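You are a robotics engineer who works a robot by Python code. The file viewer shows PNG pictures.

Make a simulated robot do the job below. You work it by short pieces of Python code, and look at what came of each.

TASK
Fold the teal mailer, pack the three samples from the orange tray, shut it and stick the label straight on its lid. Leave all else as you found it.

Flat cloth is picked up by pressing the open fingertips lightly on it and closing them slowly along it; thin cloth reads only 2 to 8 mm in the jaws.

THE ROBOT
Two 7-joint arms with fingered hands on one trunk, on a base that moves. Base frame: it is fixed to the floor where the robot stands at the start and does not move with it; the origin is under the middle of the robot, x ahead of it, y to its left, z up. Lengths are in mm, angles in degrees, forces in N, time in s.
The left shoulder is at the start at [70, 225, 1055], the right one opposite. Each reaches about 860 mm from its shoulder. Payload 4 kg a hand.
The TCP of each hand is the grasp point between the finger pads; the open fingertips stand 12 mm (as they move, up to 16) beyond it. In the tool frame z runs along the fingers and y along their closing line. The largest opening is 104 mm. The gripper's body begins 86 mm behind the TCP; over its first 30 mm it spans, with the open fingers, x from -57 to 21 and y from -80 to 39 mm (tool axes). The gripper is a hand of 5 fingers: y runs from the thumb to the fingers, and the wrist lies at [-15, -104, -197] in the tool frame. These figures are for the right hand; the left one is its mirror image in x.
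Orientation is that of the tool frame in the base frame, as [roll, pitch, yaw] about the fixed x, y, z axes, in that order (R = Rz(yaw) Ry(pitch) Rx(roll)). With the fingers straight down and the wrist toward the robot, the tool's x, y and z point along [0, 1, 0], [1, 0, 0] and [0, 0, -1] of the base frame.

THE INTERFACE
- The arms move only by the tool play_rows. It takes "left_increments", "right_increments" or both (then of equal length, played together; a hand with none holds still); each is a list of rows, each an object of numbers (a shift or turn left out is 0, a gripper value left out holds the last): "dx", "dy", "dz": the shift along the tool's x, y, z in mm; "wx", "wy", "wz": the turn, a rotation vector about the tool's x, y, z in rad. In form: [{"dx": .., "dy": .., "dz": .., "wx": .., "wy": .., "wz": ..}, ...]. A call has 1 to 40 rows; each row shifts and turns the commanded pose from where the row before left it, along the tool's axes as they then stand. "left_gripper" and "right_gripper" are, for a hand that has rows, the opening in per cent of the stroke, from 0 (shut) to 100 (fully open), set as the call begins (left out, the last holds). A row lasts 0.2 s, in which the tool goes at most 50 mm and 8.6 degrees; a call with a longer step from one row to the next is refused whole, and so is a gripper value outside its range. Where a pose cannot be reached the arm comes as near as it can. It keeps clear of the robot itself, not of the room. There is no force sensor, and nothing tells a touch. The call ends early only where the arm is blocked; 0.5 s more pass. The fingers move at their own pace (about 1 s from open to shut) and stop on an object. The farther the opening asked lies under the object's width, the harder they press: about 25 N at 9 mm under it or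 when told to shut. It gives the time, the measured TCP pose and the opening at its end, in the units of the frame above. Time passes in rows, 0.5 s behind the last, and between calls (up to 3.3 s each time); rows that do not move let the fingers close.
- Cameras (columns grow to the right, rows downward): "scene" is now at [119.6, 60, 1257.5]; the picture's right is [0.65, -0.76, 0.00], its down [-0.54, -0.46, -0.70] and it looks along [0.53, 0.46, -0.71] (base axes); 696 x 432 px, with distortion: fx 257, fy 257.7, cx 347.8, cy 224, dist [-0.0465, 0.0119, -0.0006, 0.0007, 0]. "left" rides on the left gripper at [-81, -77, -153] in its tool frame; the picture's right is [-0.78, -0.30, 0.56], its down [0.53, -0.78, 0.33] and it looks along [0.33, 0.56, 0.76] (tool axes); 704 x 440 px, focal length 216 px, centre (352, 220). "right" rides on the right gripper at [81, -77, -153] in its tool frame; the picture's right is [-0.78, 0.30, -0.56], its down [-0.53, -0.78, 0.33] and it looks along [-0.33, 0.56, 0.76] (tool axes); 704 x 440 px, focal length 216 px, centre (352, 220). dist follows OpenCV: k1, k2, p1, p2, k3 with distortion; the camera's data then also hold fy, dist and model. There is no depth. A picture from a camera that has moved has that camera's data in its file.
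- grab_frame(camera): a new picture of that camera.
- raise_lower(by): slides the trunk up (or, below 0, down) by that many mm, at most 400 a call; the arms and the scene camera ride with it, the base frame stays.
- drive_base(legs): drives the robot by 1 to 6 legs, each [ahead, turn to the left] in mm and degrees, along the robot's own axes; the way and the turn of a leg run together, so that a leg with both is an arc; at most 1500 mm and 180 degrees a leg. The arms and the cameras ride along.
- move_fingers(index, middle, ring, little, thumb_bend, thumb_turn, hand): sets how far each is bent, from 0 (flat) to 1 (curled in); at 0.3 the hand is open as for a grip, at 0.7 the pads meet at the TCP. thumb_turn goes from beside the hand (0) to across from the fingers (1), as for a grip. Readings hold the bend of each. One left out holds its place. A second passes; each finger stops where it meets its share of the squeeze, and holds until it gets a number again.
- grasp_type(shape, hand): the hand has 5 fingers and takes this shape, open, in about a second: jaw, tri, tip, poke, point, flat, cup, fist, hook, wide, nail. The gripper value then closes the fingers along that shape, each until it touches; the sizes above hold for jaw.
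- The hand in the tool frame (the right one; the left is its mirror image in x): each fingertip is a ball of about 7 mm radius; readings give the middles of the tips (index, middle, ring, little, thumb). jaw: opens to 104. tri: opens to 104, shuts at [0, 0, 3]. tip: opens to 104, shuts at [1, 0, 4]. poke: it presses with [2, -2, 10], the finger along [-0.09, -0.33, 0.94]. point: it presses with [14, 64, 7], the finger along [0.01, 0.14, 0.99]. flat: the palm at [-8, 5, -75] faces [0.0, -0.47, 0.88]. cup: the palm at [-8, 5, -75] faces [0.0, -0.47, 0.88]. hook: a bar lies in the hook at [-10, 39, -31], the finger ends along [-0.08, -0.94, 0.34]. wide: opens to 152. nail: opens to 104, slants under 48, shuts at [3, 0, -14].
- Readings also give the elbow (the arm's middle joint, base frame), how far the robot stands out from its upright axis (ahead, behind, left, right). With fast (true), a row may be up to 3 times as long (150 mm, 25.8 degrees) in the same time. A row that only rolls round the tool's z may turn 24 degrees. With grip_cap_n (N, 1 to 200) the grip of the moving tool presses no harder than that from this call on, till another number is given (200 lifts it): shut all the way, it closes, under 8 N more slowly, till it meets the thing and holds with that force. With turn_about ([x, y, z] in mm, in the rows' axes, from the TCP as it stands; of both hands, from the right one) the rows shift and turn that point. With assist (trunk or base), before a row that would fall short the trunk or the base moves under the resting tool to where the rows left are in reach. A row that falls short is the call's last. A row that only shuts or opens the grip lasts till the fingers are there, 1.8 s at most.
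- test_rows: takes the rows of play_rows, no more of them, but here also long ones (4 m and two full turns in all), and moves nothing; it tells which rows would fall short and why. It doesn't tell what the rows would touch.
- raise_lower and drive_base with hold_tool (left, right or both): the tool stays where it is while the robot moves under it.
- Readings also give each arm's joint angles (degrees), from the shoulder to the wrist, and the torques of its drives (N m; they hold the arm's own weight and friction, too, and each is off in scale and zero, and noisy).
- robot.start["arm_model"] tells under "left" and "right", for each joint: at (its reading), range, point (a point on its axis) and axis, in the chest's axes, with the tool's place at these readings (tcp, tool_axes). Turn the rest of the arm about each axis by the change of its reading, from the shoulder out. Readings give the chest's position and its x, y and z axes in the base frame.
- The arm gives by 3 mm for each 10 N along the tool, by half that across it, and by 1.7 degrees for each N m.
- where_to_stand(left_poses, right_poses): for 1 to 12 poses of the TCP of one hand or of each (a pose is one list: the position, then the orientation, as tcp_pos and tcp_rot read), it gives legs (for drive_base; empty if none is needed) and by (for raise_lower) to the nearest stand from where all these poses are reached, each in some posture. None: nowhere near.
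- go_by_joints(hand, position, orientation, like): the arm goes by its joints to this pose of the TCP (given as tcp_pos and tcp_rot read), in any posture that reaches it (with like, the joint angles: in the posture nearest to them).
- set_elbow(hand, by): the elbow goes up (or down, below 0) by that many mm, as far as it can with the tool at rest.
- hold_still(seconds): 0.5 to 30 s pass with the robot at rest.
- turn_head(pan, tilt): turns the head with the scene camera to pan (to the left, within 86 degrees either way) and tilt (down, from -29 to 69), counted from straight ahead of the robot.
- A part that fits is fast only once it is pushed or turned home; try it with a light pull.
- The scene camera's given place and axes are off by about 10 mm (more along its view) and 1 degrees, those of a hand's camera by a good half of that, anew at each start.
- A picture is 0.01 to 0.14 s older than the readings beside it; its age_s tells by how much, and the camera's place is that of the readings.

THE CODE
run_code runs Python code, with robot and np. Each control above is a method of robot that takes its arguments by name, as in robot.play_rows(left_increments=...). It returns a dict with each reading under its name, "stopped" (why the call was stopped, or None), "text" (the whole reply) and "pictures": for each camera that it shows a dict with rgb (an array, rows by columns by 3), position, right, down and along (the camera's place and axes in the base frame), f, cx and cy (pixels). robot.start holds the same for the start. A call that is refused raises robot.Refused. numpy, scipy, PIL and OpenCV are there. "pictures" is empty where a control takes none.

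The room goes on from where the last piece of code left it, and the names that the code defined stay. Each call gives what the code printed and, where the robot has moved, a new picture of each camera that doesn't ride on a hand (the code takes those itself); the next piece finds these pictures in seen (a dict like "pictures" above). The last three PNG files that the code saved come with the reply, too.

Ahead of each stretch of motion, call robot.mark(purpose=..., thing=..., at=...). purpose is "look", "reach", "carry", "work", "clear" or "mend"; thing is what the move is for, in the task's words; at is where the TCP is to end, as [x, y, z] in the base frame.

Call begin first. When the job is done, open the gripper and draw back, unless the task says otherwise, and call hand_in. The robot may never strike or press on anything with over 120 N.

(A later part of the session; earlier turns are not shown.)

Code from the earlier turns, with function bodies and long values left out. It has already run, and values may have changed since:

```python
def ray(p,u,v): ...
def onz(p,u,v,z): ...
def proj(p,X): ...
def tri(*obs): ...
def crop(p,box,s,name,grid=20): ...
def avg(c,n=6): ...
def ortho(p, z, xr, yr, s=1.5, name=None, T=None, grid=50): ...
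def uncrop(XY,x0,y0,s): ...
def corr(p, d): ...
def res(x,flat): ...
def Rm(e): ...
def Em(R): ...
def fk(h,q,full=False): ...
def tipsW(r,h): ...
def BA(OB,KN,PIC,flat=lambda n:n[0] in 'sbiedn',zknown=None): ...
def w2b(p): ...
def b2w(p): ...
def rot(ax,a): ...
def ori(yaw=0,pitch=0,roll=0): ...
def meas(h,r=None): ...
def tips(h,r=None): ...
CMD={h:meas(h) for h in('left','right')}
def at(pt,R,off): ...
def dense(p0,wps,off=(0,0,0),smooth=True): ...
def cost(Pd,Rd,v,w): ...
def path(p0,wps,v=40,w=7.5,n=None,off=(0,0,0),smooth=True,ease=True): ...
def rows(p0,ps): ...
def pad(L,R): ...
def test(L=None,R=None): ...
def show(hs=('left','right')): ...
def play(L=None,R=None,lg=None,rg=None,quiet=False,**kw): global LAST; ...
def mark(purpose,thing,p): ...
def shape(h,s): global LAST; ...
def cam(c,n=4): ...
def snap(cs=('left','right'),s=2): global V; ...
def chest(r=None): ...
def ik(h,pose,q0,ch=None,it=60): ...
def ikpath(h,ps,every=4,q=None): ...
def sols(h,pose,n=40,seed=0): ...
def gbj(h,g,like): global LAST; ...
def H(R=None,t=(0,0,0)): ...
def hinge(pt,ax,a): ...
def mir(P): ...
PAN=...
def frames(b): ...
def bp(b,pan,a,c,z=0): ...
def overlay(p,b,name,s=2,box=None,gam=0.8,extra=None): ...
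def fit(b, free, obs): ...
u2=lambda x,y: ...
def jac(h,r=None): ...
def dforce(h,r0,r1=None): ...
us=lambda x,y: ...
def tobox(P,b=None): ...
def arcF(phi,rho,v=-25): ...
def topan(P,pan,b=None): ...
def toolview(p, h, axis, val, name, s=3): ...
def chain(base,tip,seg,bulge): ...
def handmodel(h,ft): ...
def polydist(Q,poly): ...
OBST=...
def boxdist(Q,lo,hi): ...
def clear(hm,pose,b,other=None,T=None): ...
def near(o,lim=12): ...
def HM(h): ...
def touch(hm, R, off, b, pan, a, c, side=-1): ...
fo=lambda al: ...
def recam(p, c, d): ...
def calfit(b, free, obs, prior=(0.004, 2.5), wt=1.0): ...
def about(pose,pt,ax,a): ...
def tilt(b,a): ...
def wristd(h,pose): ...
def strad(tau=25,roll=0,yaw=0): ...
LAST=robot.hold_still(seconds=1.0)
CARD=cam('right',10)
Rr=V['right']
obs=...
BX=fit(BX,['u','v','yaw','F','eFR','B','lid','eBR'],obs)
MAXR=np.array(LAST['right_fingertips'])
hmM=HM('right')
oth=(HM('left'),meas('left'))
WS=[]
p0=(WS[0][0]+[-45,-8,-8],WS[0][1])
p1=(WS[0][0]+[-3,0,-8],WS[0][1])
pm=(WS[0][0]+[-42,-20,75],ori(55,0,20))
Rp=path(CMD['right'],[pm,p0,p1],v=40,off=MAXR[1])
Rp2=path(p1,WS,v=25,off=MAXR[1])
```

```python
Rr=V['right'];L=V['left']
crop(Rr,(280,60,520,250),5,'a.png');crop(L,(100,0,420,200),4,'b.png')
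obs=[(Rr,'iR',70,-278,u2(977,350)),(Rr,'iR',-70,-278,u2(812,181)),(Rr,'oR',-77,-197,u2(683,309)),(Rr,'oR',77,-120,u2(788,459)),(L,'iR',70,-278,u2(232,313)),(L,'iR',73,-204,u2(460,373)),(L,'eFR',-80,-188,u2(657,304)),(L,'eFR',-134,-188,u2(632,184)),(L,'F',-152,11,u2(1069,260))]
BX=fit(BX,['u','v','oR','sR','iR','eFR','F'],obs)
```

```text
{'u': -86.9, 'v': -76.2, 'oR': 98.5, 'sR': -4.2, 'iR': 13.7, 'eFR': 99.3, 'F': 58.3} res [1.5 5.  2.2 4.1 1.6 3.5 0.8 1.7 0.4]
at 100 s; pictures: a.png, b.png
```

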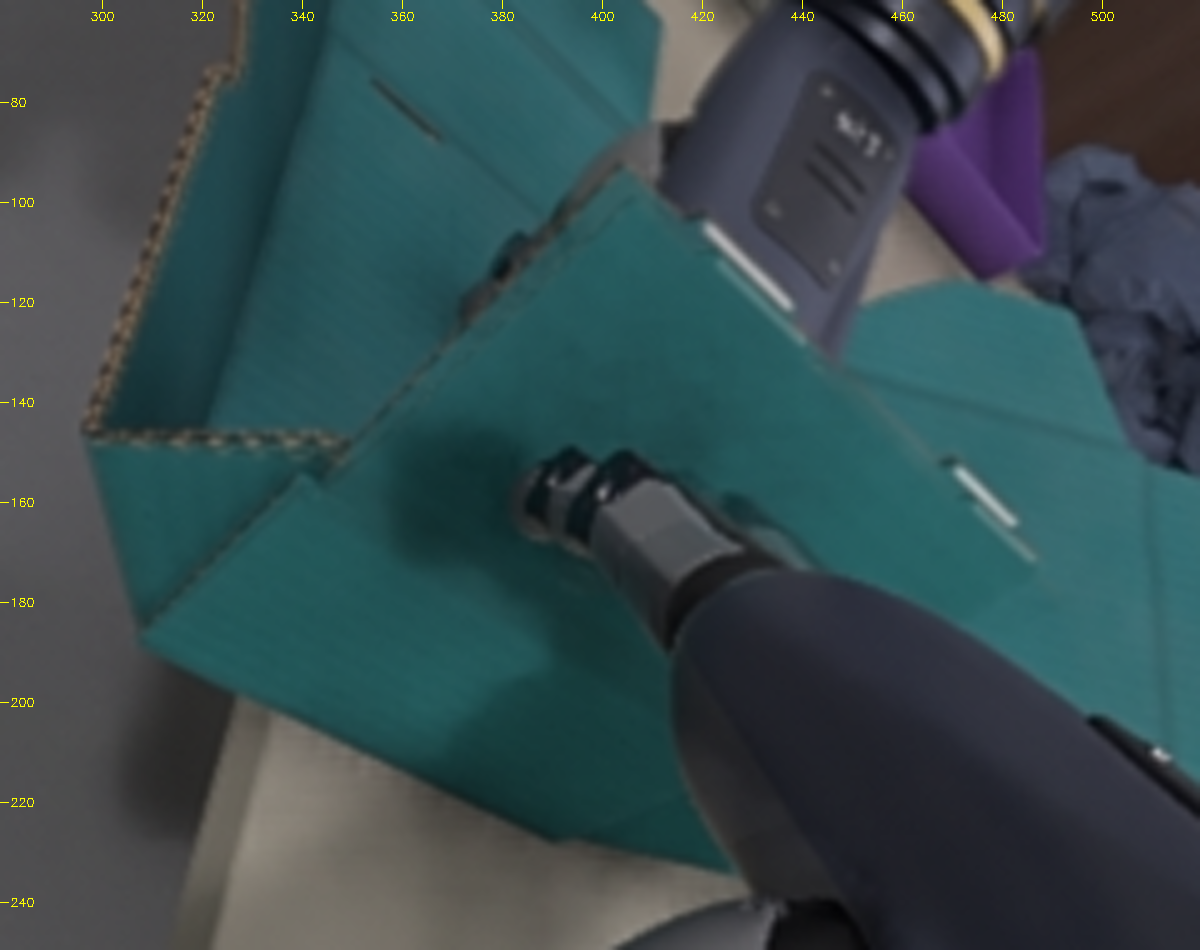

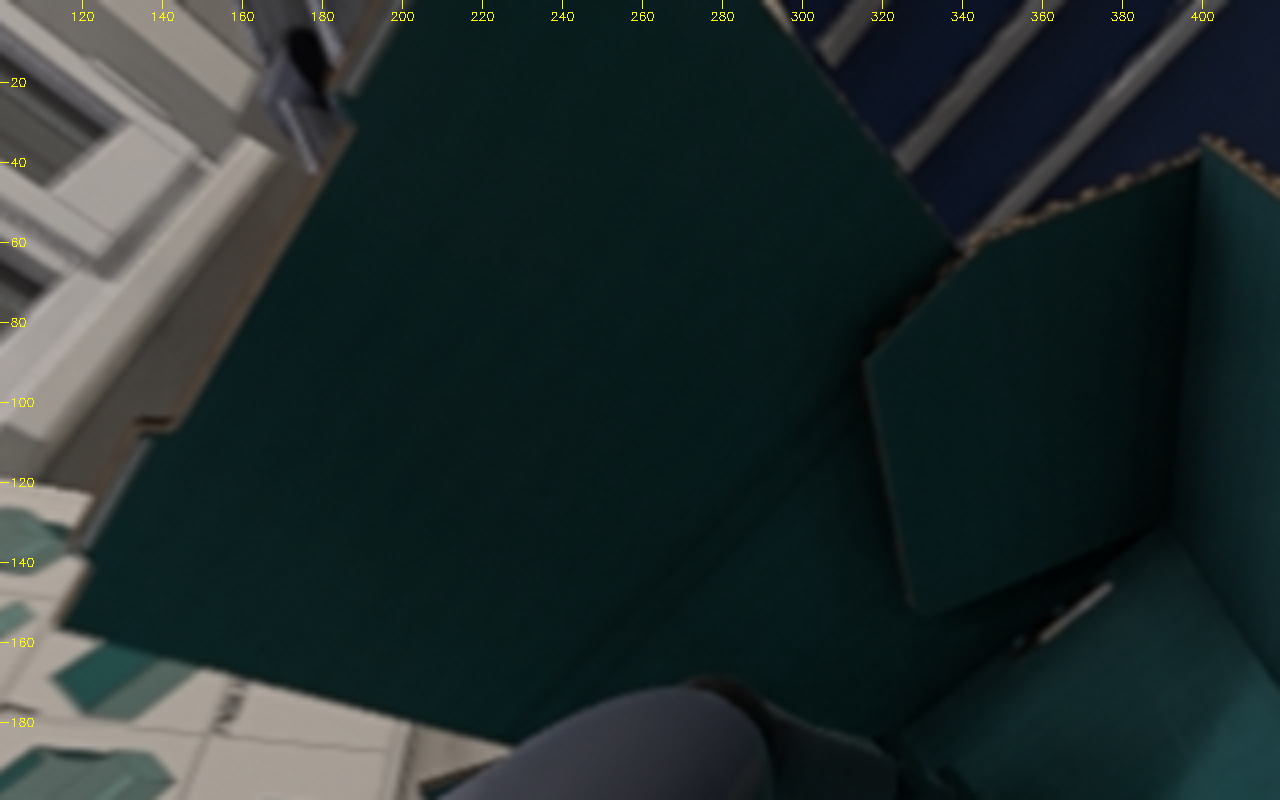

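```python
BX.update(u=-83,v=-78,oR=50,sR=2,iR=3,eFR=88,eBR=72,F=57)
def B_(p): return bp(BX,'base',*p)
def MIR(R): return np.diag([1,-1,1.])@R@np.diag([-1,1,1.])
JAWR=np.array([[6,59,3],[-11,59.5,4],[-28,60,0],[-43,57,-19],[0.4,-59.6,3]]);JAWL=JAWR*[-1,1,1]
hmJR=handmodel('right',JAWR);hmJL=handmodel('left',JAWL)
RP=ori(16)
hov=(B_((-80,40,105)),RP)
Rp=path(CMD['right'],[WS[4],WS[3],at(B_((-60,-212,72)),ori(60,2,-5),MAXR[1]),at(B_((-112,-190,85)),ori(52,0,0),MAXR[1]),at(B_((-100,-90,125)),ori(35,0,0),MAXR[1]),hov],v=38,off=MAXR[1])
c=CMD['left'];RE=ori(-45,8)
lw=at(B_((-150,170,55)),RE,JAWL[1])
Lp=[c]*3+path(c,[(c[0]+[0,0,40],c[1]),(c[0]+[0,40,110],ori(-80)),(B_((-110,190,105)),ori(-55,5)),lw],v=40)
Lp,Rp,n=pad(Lp,Rp)
for i,(l,r_) in enumerate(zip(Lp,Rp)): print(i,near(clear(hmJL,l,BX),10),near(clear(hmM,r_,BX,(hmJL,l)),25))
test(Lp,Rp)
```

```text
0 {'base': (-8.3, 'ring3'), 'table': (-15.5, 'middleT')} {'eFR': (19.1, 'indexT')}
1 {'base': (-8.3, 'ring3'), 'table': (-15.5, 'middleT')} {'iR': (1.5, 'littleT')}
2 {'base': (-8.3, 'ring3'), 'table': (-15.5, 'middleT')} {'sR': (22.8, 'middleT'), 'iR': (-10.4, 'index1')}
3 {'base': (5.5, 'middleT'), 'table': (8.0, 'middleT')} {'iR': (12.2, 'indexT')}
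4 {} {'iR': (15.0, 'middleT')}
5 {} {'iR': (24.5, 'ringT')}
6 {} {'iR': (22.2, 'ringT')}
7 {} {'iR': (22.9, 'littleT')}
8 {} {}
9 {} {}
10 {} {}
11 {} {}
12 {} {}
13 {} {}
14 {} {}
15 {} {}
16 {} {}
17 rows: left hand would fall short: row 12, 13, 14, 15 (row 12: joint 4 at its end (1 is at the shoulder); short by 21.0 mm and 3.0 degrees; the last pose is in reach with the trunk moved by 100.0 mm; with assist the robot looks for a place from which the rows are in reach)
right hand would fall short: row 7, 8, 9, 10, 11, 12, 13, 14, 15, 16, 17 (row 7: joint 4 at its end (1 is at the shoulder); short by 35.0 mm and 5.0 degrees; the last pose is in reach with the trunk moved by 50.0 mm; with assist the robot looks for a place from which the rows are in reach)
left fingertips at the last pose, as now bent (base frame): [[315.0, 378.0, 840.0], [324.0, 393.0, 840.0], [331.0, 407.0, 842.0], [335.0, 423.0, 861.0], [218.0, 437.0, 827.0]]
right fingertips at the last pose, as now bent (base frame): [[507.0, 349.0, 915.0], [522.0, 327.0, 901.0], [534.0, 313.0, 915.0], [528.0, 283.0, 929.0], [366.0, 246.0, 899.0]]
at 103 s; pictures: scene
```

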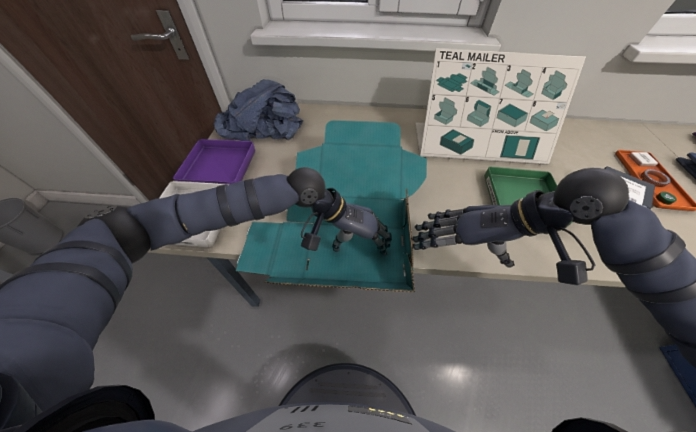

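```python
mark('reach','teal mailer: pin it with the right hand',hov[0])
LAST=robot.raise_lower(by=110,hold_tool='both');print(LAST['stopped']);show()
test(Lp,Rp)
snap([]);overlay(V['right'],dict(BX,oR=98),'right.png')
```

```text
None
left tcp [-78.1 -84.    6.5] err [ 1.9 -2.  14.5] rot err [-1.6 -0.8 -0.1] open 90.3 jaw elbow [-222.  283.  277.]
   tips [[-82.2, -140.0, 5.2], [-65.6, -139.5, 4.2], [-48.3, -140.7, 7.4], [-33.6, -137.3, 26.8], [-80.4, -26.3, 3.0]]
   q [50.8, 26.4, -83.3, 87.0, 78.6, -44.2, -39.1] tau [4.59, 2.1, -2.44, -1.34, -1.37, -1.61, -0.13]
right tcp [-133.  -291.3   96.1] err [-1.2 -2.8 -0.3] rot err [-0.2 -0.3  0.2] open 160.6 fingers elbow [-392. -566.  271.]
   tips [[-126.1, -192.6, 108.5], [-103.5, -189.1, 104.2], [-82.3, -199.1, 112.1], [-65.4, -222.4, 130.2], [-152.2, -366.7, 112.1]]
   q [10.0, 54.1, -26.1, 121.0, 68.6, -70.2, -40.5] tau [8.05, 7.28, 5.52, 4.46, 0.53, 0.77, 0.18]
17 rows: right hand would fall short: row 9, 10, 11, 12, 13, 14 (row 9: joint 4 at its end (1 is at the shoulder); short by 36.0 mm and 4.0 degrees; the last pose is in reach with the trunk moved by 50.0 mm; with assist the robot looks for a place from which the rows are in reach)
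left fingertips at the last pose, as now bent (base frame): [[315.0, 379.0, 840.0], [323.0, 394.0, 840.0], [331.0, 407.0, 842.0], [335.0, 424.0, 860.0], [218.0, 437.0, 826.0]]
right fingertips at the last pose, as now bent (base frame): [[507.0, 349.0, 915.0], [528.0, 335.0, 912.0], [533.0, 313.0, 915.0], [528.0, 283.0, 929.0], [366.0, 246.0, 899.0]]
at 108 s; pictures: scene, right.png
```

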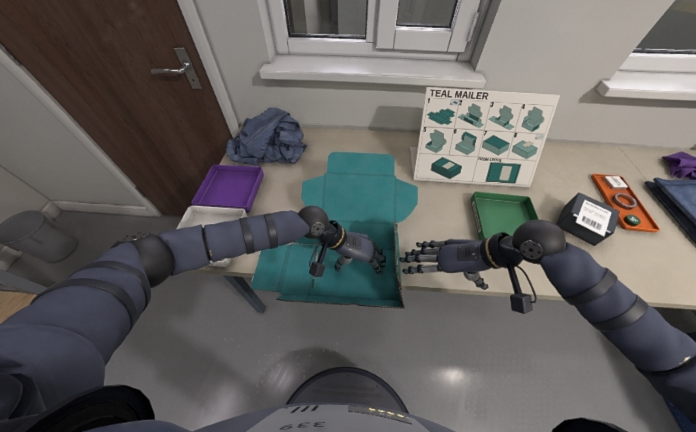

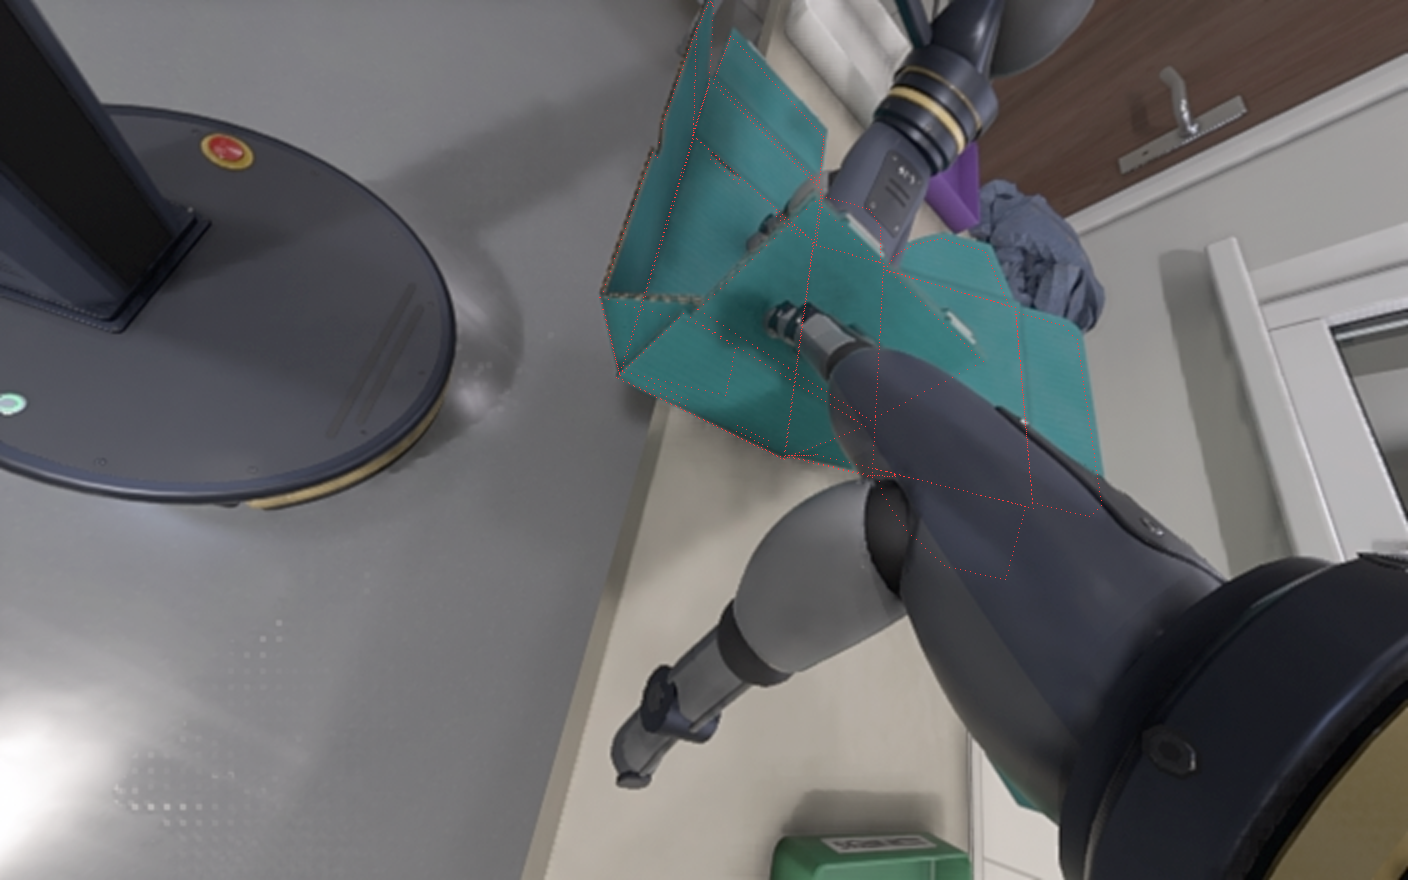

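```python
Rp=path(CMD['right'],[WS[4],WS[3],at(B_((-55,-214,68)),ori(68,2,-5),MAXR[1]),at(B_((-112,-195,75)),ori(72,4,0),MAXR[1]),at(B_((-95,-110,112)),ori(66,4,0),MAXR[1]),at(B_((-20,10,128)),ori(45,0,0),MAXR[1]),hov],v=38,off=MAXR[1])
Lp,Rp,n=pad(Lp,Rp)
for i,(l,r_) in enumerate(zip(Lp,Rp)): print(i,round(wristd('right',r_)),near(clear(hmM,r_,BX,(hmJL,l)),20))
test(Lp,Rp)
```

```text
0 349 {'eFR': (19.5, 'indexT')}
1 349 {'iR': (-0.6, 'littleT')}
2 360 {'iR': (-9.5, 'index2')}
3 377 {}
4 366 {}
5 347 {'iR': (16.8, 'ringT')}
6 318 {'iR': (0.3, 'littleT')}
7 295 {}
8 274 {}
9 262 {}
10 261 {}
11 269 {}
12 279 {}
13 291 {}
14 308 {}
15 329 {}
16 338 {}
17 rows: every row is in reach
left fingertips at the last pose, as now bent (base frame): [[315.0, 379.0, 840.0], [324.0, 393.0, 839.0], [331.0, 407.0, 842.0], [335.0, 424.0, 860.0], [218.0, 437.0, 826.0]]
right fingertips at the last pose, as now bent (base frame): [[508.0, 349.0, 915.0], [534.0, 342.0, 922.0], [534.0, 313.0, 915.0], [528.0, 283.0, 929.0], [366.0, 246.0, 899.0]]
at 110 s; pictures: scene
```

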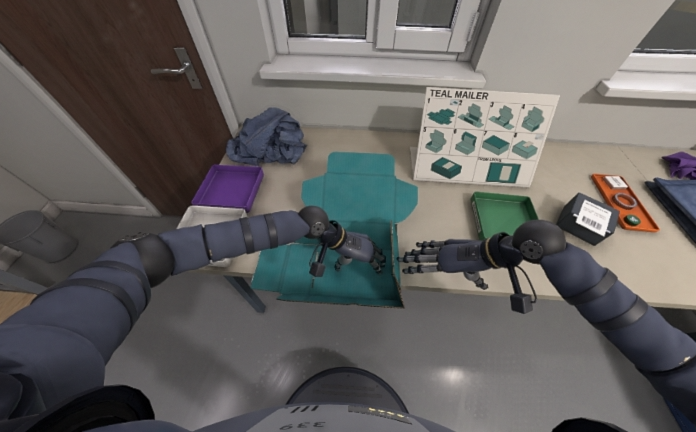

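```python
Rp=path(CMD['right'],[WS[4],WS[3],at(B_((-58,-214,68)),ori(68,2,-5),MAXR[1]),at(B_((-128,-200,72)),ori(76,4,0),MAXR[1]),at(B_((-118,-110,108)),ori(72,4,0),MAXR[1]),at(B_((-20,10,128)),ori(45,0,0),MAXR[1]),hov],v=38,off=MAXR[1])
Lp,Rp,n=pad(Lp,Rp)
print([(i,near(clear(hmM,r_,BX,(hmJL,l)),14)) for i,(l,r_) in enumerate(zip(Lp,Rp)) if i>2 and near(clear(hmM,r_,BX,(hmJL,l)),14)])
t=robot.test_rows(left_increments=rows(CMD['left'],Lp),right_increments=rows(CMD['right'],Rp))['text'];print(t[:200])
assert t.startswith('every row')
mark('reach','teal mailer: pin it with the right hand',hov[0])
play(Lp,Rp)
shape('right','jaw')
snap([]);overlay(V['right'],BX,'right.png');overlay(V['left'],BX,'left.png')
```

```text
[]
every row is in reach
left fingertips at the last pose, as now bent (base frame): [[315.0, 379.0, 840.0], [324.0, 393.0, 839.0], [331.0, 407.0, 842.0], [335.0, 424.0, 860.0], [218.0, 437.0, 826.0]]
ri
t 116.1 rows 18 chest z 1254.5
left tcp [-285.6  122.7   47.4] err [ 0.5 -0.6 -2.3] rot err [-0.2  0.2 -0.2] open 95.8 jaw elbow [-457.  470.  399.]
   tips [[-250.6, 79.0, 52.4], [-238.7, 90.6, 51.1], [-225.5, 101.9, 54.3], [-218.2, 116.0, 72.9], [-324.9, 163.8, 37.3]]
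   q [2.0, 81.3, -69.3, 137.8, -20.6, -25.5, 63.4] tau [3.55, 11.01, 2.31, 3.46, -0.37, 0.63, -0.05]
right tcp [-162.7  -40.3  104.3] err [ 1.  -0.7  0.3] rot err [ 0.1 -0.1  0.2] open 160.9 fingers elbow [-403. -309.  144.]
   tips [[-74.2, -2.3, 129.4], [-59.0, -19.4, 124.1], [-59.2, -44.6, 128.2], [-73.1, -72.3, 141.9], [-239.3, -59.9, 112.0]]
   q [6.5, 4.1, -52.4, 124.3, -14.8, -94.9, 33.8] tau [5.94, -4.24, 1.4, 5.64, -0.67, 0.64, 0.09]
right jaw [[5.8, 59.9, 1.9], [-11.3, 59.5, 4.0], [-28.2, 63.5, -1.3], [-44.1, 59.9, -21.7], [-0.2, -60.3, 1.1]] [0.31, 0.29, 0.28, 0.28, 0.34, 0.99] 96.3
at 119 s; pictures: scene, right.png, left.png
```

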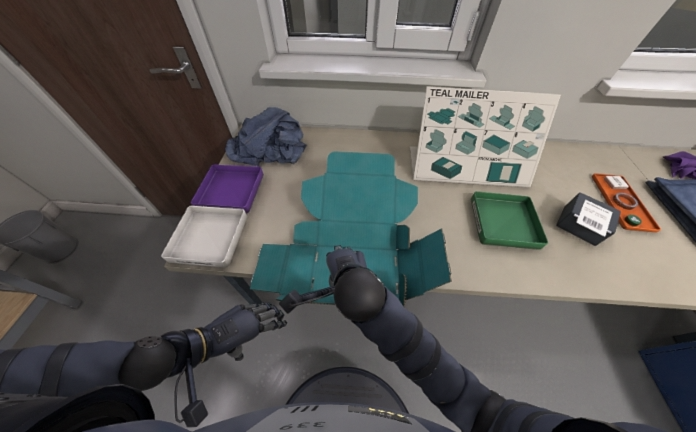

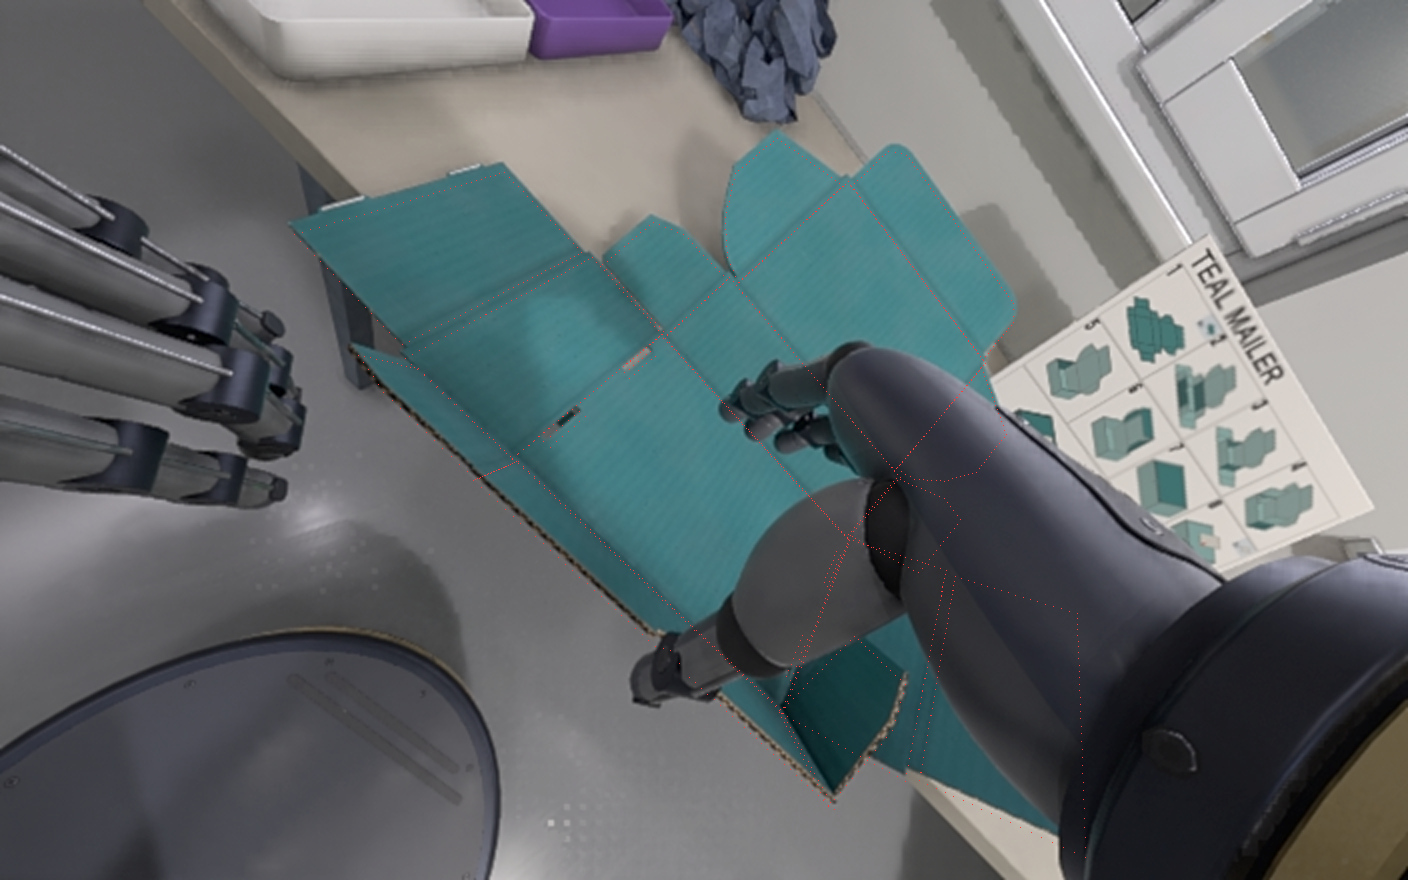

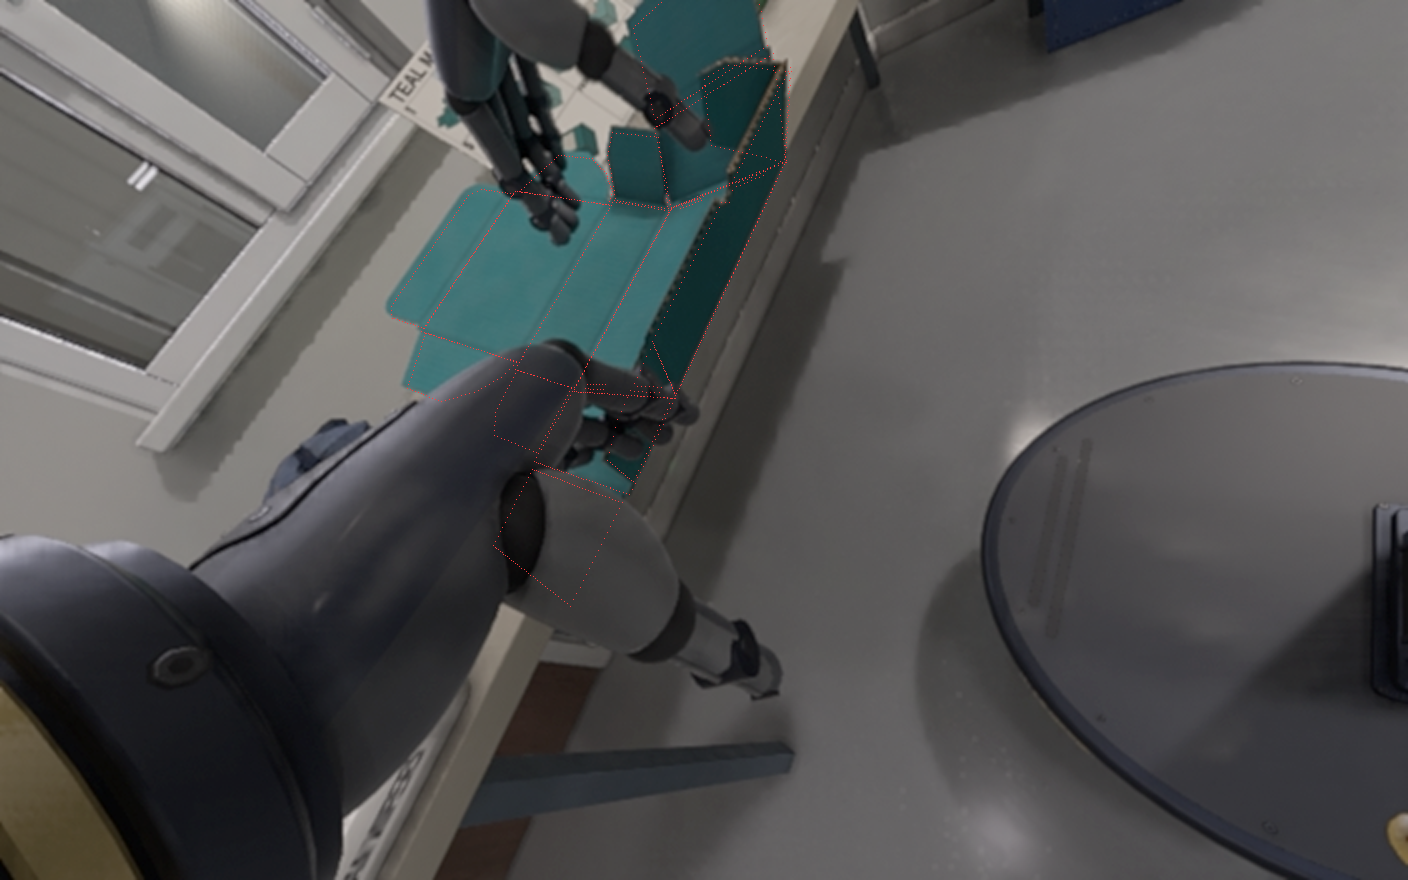

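```python
RP=ori(89);pinR=B_((0,-5,0));pinR[2]=-7
Rp=path(CMD['right'],[(B_((-30,10,85)),ori(62)),(pinR+[0,0,45],RP),(pinR+[0,0,20],RP),(pinR,RP)],v=26)
print([near(clear(hmJR,r_,BX,(hmJL,CMD['left'])),14) for r_ in Rp])
test(None,Rp)
mark('work','teal mailer: pin its floor',pinR)
play(None,Rp,rg=95)
oth=(HM('right'),meas('right'));hmL=HM('left');JL=np.array(LAST['left_fingertips'])
WF=[]
for al,F,yw,pt,a,c in((0,57,-42,10,-126,150),(5,74,-44,10,-126,155),(30,78,-54,8,-126,160),(55,76,-68,6,-124,164),(80,75,-82,5,-121,165),(105,74,-94,4,-118,165),(127,73,-104,3,-116,165)):
    R=ori(yw,pt);b=dict(BX,F=F,eFL=al)
    pose,who,Q=touch(hmL,R,JL[1],b,'eFL',a,c)
    print(al,(pose[0]+R@JL[1]).round(),round(wristd('left',pose)),who,Q,near(clear(hmL,pose,b,oth),14));WF.append(pose)
Lp=path(CMD['left'],WF,v=22,off=JL[1]);test(Lp)
```

```text
[{}, {}, {}, {}, {}, {}, {}, {}, {}, {}, {}, {'base': (-7.1, 'middleT'), 'table': (-4.6, 'middleT')}, {'base': (-7.3, 'thumb3'), 'table': (-14.5, 'middleT')}]
13 rows: every row is in reach
right fingertips at the last pose, as now bent (base frame): [[502.0, 324.0, 778.0], [518.0, 329.0, 776.0], [534.0, 335.0, 780.0], [549.0, 336.0, 799.0], [540.0, 213.0, 779.0]]
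t 124.6 rows 13 chest z 1255.1
left tcp [-287.1  123.9   50.1] err [-1.   0.6  0.4] rot err [-0.1 -0.1 -0.2] open 95.8 jaw elbow [-457.  470.  399.]
   tips [[-252.1, 80.2, 55.2], [-240.3, 91.8, 54.0], [-227.0, 103.0, 57.2], [-219.9, 117.1, 75.9], [-326.4, 165.0, 39.9]]
   q [2.0, 81.1, -69.3, 137.6, -20.8, -25.4, 63.4] tau [2.95, 11.13, 2.07, 3.57, -0.38, 0.6, -0.03]
right tcp [-81.8 -80.9   7.2] err [ 1.1  2.1 14.2] rot err [ 1.5 -0.7  0.1] open 97.5 jaw elbow [-285. -414.  204.]
   tips [[-86.8, -24.8, 5.7], [-70.5, -26.2, 7.3], [-52.5, -24.5, 8.7], [-38.9, -26.7, 27.5], [-82.5, -139.5, 4.0]]
   q [29.4, 22.8, -52.1, 89.9, 63.3, -63.5, -47.4] tau [2.67, 4.57, -1.15, -1.97, -1.93, -0.72, -0.11]
0 [-222.   69.   18.] 304 little3 [-144.  179.   -9.] {'eFL': (-0.2, 'little3')}
5 [-202.   77.   38.] 297 littleT [-141.  183.   -9.] {'eFL': (-0.2, 'littleT')}
30 [-171.   86.   46.] 322 ring2 [-143.  177.  -10.] {'eFL': (-0.3, 'ring2')}
55 [-147.   80.   50.] 360 ring2 [-140.  184.  -10.] {'eFL': (-0.3, 'ring2')}
80 [-131.   61.   52.] 398 middle2 [-138.  170.  -11.] {'eFL': (-0.4, 'middle2')}
105 [-125.   38.   51.] 426 middle2 [-136.  171.  -11.] {'eFL': (-0.5, 'middle2')}
127 [-128.   20.   49.] 444 indexT [-122.  150.  -10.] {'eFL': (-0.0, 'indexT')}
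14 rows: every row is in reach
left fingertips at the last pose, as now bent (base frame): [[433.0, 356.0, 835.0], [450.0, 357.0, 834.0], [466.0, 357.0, 837.0], [482.0, 360.0, 856.0], [434.0, 469.0, 830.0]]
at 125 s; pictures: scene
```

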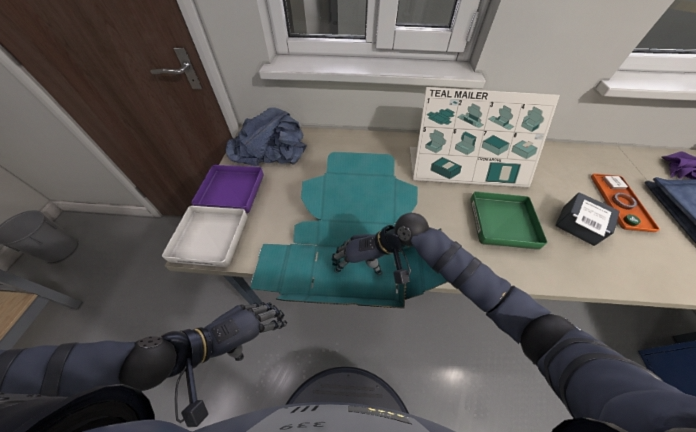

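```python
WF=[]
for al,F,yw,pt,a,c in((0,57,-36,12,-126,148),(5,76,-40,12,-126,152),(30,80,-52,12,-124,158),(55,78,-68,12,-122,163),(80,76,-84,12,-119,165),(105,75,-98,12,-116,166),(127,74,-110,12,-114,167)):
    R=ori(yw,pt);b=dict(BX,F=F,eFL=al)
    pose,who,Q=touch(hmL,R,JL[1],b,'eFL',a,c)
    print(al,(pose[0]+R@JL[1]).round(),who,Q,near(clear(hmL,pose,b,oth),14));WF.append(pose)
Lp=path(CMD['left'],WF,v=22,off=JL[1])
t=robot.test_rows(left_increments=rows(CMD['left'],Lp))['text'];print(t[:100]);assert t.startswith('every row')
mark('work','teal mailer: left front ear',Lp[-1][0])
play(Lp)
snap([]);BX.update(F=74,eFL=127);overlay(V['right'],BX,'right.png');overlay(V['left'],BX,'left.png')
```

```text
0 [-218.   67.   20.] little3 [-141.  178.  -10.] {'eFL': (-0.3, 'little3')}
5 [-197.   74.   40.] littleT [-143.  182.   -8.] {'eFL': (-0.4, 'littleT')}
30 [-168.   83.   45.] ring2 [-142.  176.  -11.] {'eFL': (-0.2, 'ring2')}
55 [-144.   78.   48.] ring2 [-139.  183.  -11.] {'eFL': (-0.2, 'ring2')}
80 [-129.   59.   50.] middle2 [-137.  169.  -11.] {'eFL': (-0.1, 'middle2')}
105 [-124.   36.   49.] middle2 [-134.  171.  -11.] {'eFL': (-0.5, 'middle2')}
127 [-126.   18.   47.] indexT [-119.  152.  -10.] {'eFL': (-0.3, 'indexT')}
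every row is in reach
left fingertips at the last pose, as now bent (base frame): [[435.0, 356.0, 83
t 129.1 rows 15 chest z 1255.1
left tcp [-118.8   74.3   39.5] err [-1.4  0.9  0.6] rot err [-0.2 -0.2 -0.1] open 95.4 jaw elbow [-198.  348.  443.]
   tips [[-143.4, 24.6, 48.4], [-127.9, 18.6, 47.3], [-111.8, 12.2, 51.2], [-95.8, 12.4, 69.0], [-98.5, 126.5, 25.4]]
   q [87.7, 38.1, -138.1, 88.4, -12.4, 41.8, 57.0] tau [15.64, -0.62, 4.04, 0.0, 0.5, 0.63, -0.01]
right tcp [-80.4 -83.    6.5] err [ 2.5 -0.  13.5] rot err [ 1.6 -0.8  0.1] open 92.7 jaw elbow [-286. -413.  207.]
   tips [[-85.4, -26.9, 5.1], [-67.7, -26.2, 4.3], [-51.1, -26.6, 8.2], [-37.5, -28.8, 26.9], [-81.1, -140.1, 2.3]]
   q [29.3, 23.0, -51.9, 90.0, 63.6, -63.5, -47.8] tau [2.99, 1.45, -1.78, -1.99, -1.59, -0.23, -0.02]
at 130 s; pictures: scene, right.png, left.png
```

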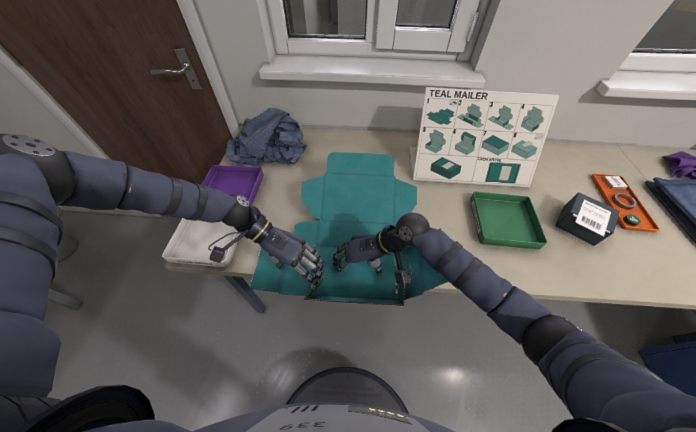

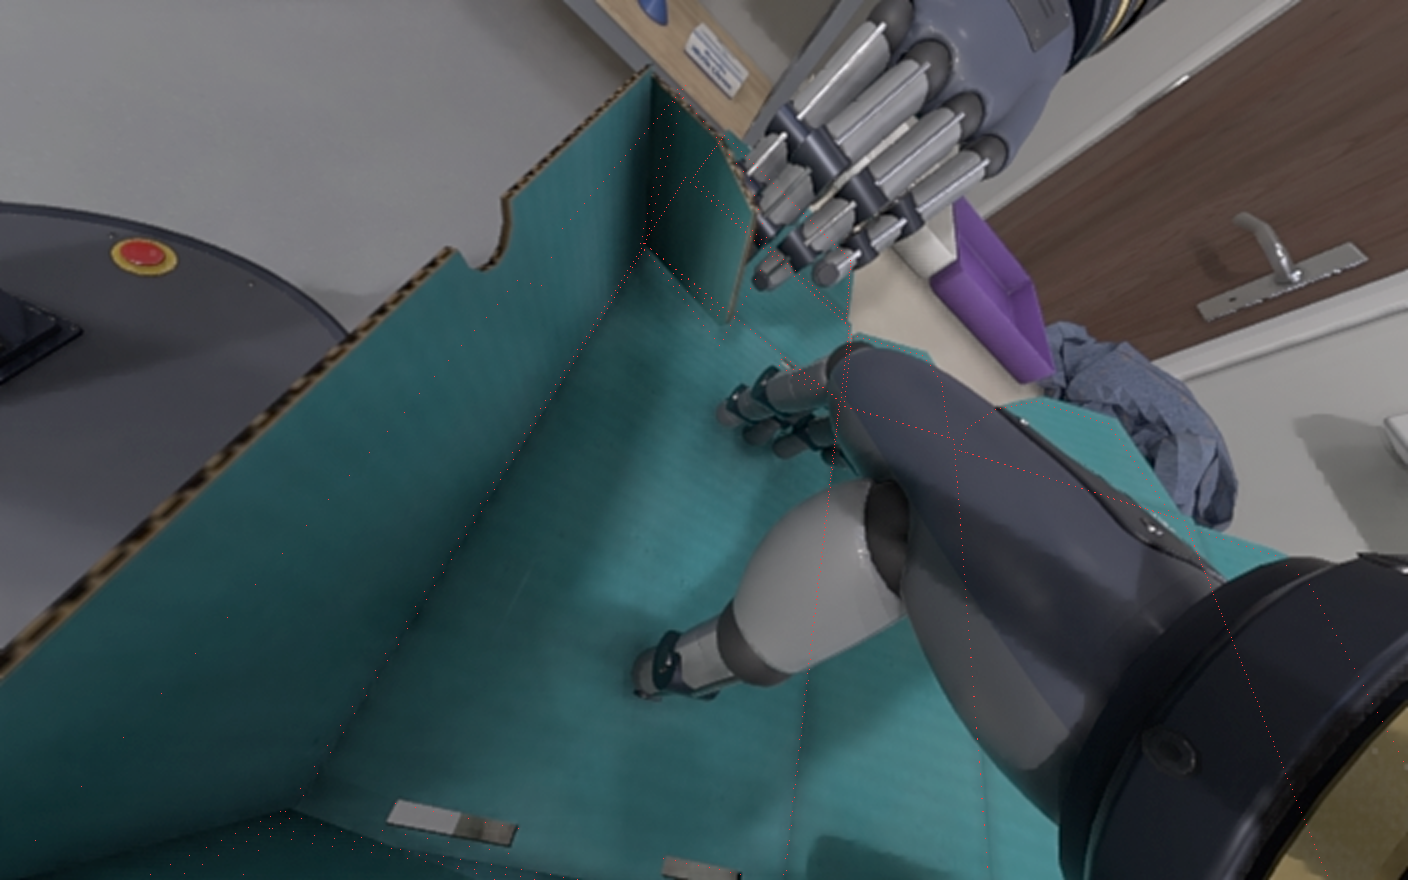

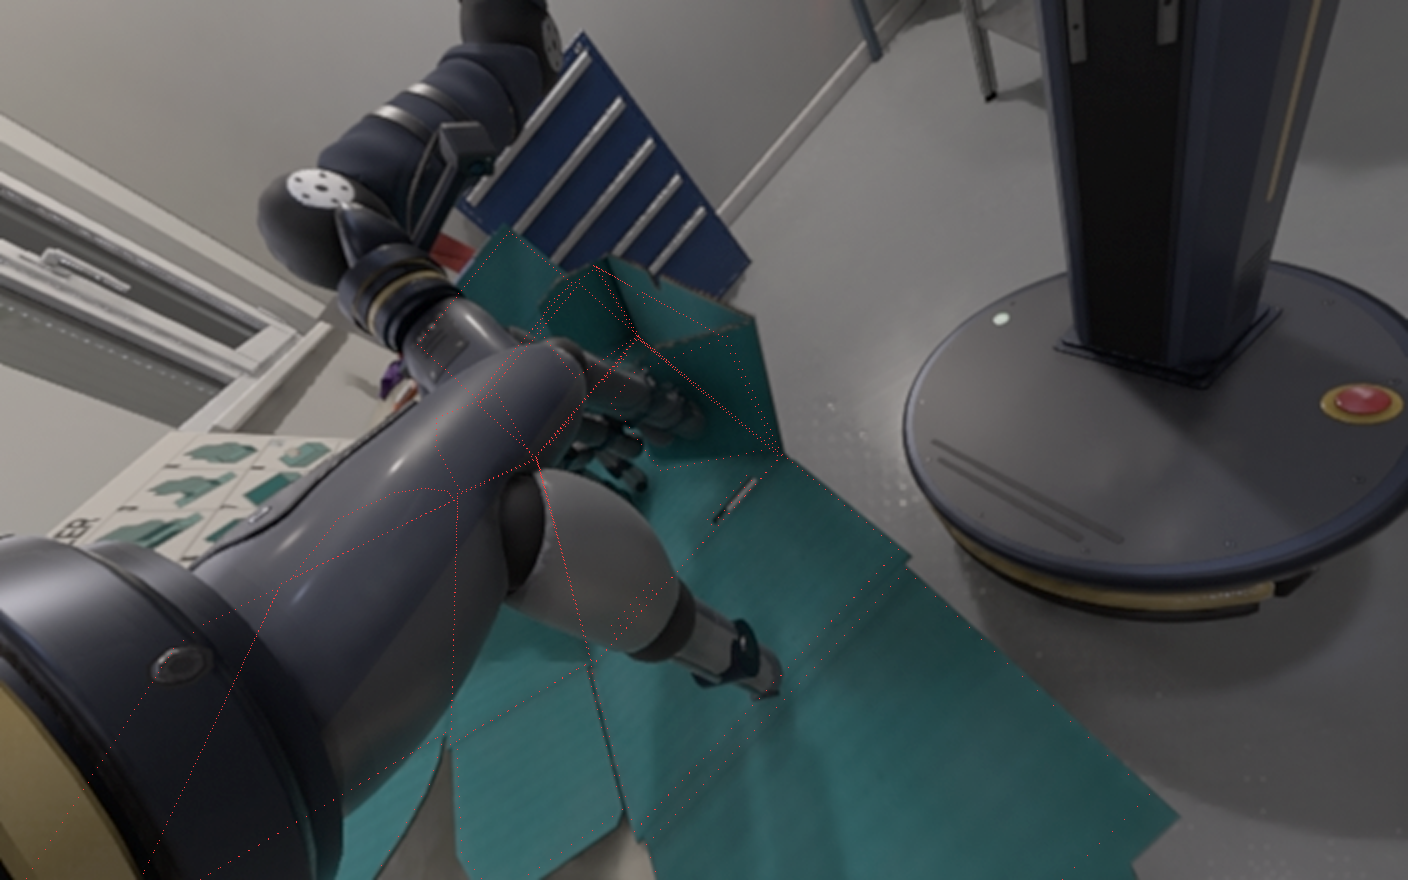

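```python
import inspect
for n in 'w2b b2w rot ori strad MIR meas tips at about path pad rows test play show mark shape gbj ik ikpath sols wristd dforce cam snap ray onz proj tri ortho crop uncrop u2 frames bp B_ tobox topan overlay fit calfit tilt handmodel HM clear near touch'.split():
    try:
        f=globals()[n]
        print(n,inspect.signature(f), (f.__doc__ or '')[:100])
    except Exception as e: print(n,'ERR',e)
print(BX); print(PAN); print(CMD); print(OBST)
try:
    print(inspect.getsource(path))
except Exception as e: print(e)
snap(['scene','left','right'])
print(V['scene'].keys())
```

```text
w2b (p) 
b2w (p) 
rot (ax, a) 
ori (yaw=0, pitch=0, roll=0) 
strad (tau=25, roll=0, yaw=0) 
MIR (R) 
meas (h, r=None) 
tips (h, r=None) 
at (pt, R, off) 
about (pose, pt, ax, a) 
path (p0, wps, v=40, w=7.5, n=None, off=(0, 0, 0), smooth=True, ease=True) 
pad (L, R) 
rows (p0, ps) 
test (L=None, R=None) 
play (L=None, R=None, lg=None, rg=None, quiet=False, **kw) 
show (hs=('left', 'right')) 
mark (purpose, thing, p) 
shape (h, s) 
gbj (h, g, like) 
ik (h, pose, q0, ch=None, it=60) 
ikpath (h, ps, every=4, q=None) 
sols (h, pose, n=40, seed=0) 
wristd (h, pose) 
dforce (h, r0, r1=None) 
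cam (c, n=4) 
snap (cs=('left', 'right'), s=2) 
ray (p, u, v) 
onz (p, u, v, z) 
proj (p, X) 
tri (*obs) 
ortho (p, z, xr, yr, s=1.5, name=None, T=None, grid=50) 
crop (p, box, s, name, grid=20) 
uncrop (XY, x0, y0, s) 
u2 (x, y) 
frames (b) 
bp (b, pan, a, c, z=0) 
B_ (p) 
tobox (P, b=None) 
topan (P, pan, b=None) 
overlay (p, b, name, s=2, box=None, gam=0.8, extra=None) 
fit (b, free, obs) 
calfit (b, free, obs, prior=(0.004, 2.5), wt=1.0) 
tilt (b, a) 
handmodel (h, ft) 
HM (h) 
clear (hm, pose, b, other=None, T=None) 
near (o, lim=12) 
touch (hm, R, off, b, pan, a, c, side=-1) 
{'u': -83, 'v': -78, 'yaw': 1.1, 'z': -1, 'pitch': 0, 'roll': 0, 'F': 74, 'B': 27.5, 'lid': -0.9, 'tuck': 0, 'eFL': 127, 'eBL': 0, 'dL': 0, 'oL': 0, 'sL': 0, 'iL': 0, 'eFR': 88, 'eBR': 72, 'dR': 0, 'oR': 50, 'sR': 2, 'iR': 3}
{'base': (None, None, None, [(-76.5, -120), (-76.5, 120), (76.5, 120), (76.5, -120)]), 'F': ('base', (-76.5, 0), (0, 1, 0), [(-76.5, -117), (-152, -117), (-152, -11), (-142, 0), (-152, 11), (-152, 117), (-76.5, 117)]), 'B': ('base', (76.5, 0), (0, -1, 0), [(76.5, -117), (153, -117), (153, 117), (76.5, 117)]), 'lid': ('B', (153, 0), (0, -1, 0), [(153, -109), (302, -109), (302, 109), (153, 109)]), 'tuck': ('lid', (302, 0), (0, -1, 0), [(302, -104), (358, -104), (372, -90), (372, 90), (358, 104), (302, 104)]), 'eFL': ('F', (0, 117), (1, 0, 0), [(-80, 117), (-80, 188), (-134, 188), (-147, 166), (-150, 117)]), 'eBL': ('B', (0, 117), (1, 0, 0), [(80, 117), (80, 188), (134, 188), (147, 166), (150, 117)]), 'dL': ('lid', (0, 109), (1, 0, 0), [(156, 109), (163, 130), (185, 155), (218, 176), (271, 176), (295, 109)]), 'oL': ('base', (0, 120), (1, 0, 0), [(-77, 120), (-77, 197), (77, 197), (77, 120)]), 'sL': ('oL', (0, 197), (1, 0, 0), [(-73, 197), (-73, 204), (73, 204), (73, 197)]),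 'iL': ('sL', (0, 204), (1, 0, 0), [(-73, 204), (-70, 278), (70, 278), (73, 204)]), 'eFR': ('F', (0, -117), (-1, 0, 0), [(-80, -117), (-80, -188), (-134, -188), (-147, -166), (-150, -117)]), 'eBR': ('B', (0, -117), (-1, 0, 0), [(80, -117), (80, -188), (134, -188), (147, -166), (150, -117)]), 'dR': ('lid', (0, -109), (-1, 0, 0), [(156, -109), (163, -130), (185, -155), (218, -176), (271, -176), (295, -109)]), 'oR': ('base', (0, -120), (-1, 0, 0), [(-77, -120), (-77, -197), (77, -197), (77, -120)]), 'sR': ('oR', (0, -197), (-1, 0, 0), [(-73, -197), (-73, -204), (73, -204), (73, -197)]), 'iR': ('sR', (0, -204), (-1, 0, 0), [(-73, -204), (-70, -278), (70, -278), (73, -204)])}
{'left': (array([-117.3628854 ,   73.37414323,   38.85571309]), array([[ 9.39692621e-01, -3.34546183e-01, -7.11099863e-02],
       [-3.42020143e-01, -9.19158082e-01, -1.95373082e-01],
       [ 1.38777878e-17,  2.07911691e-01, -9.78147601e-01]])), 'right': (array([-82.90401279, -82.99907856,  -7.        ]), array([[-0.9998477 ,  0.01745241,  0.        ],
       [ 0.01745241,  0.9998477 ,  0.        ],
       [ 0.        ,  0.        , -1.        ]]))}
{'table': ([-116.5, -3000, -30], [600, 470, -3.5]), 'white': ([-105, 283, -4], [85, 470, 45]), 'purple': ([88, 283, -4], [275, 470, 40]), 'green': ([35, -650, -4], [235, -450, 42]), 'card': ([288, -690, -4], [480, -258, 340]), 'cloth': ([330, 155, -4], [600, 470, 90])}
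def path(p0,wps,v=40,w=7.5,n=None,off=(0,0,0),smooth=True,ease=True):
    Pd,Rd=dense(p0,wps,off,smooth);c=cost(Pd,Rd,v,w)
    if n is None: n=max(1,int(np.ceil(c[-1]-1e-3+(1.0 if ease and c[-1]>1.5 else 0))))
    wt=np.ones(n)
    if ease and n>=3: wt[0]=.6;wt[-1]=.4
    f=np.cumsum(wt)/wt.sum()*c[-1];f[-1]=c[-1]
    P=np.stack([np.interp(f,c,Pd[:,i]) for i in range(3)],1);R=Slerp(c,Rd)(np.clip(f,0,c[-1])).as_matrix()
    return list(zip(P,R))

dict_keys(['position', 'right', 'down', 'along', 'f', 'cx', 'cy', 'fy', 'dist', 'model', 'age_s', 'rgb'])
at 130 s; pictures: scene.png, left.png, right.png
```

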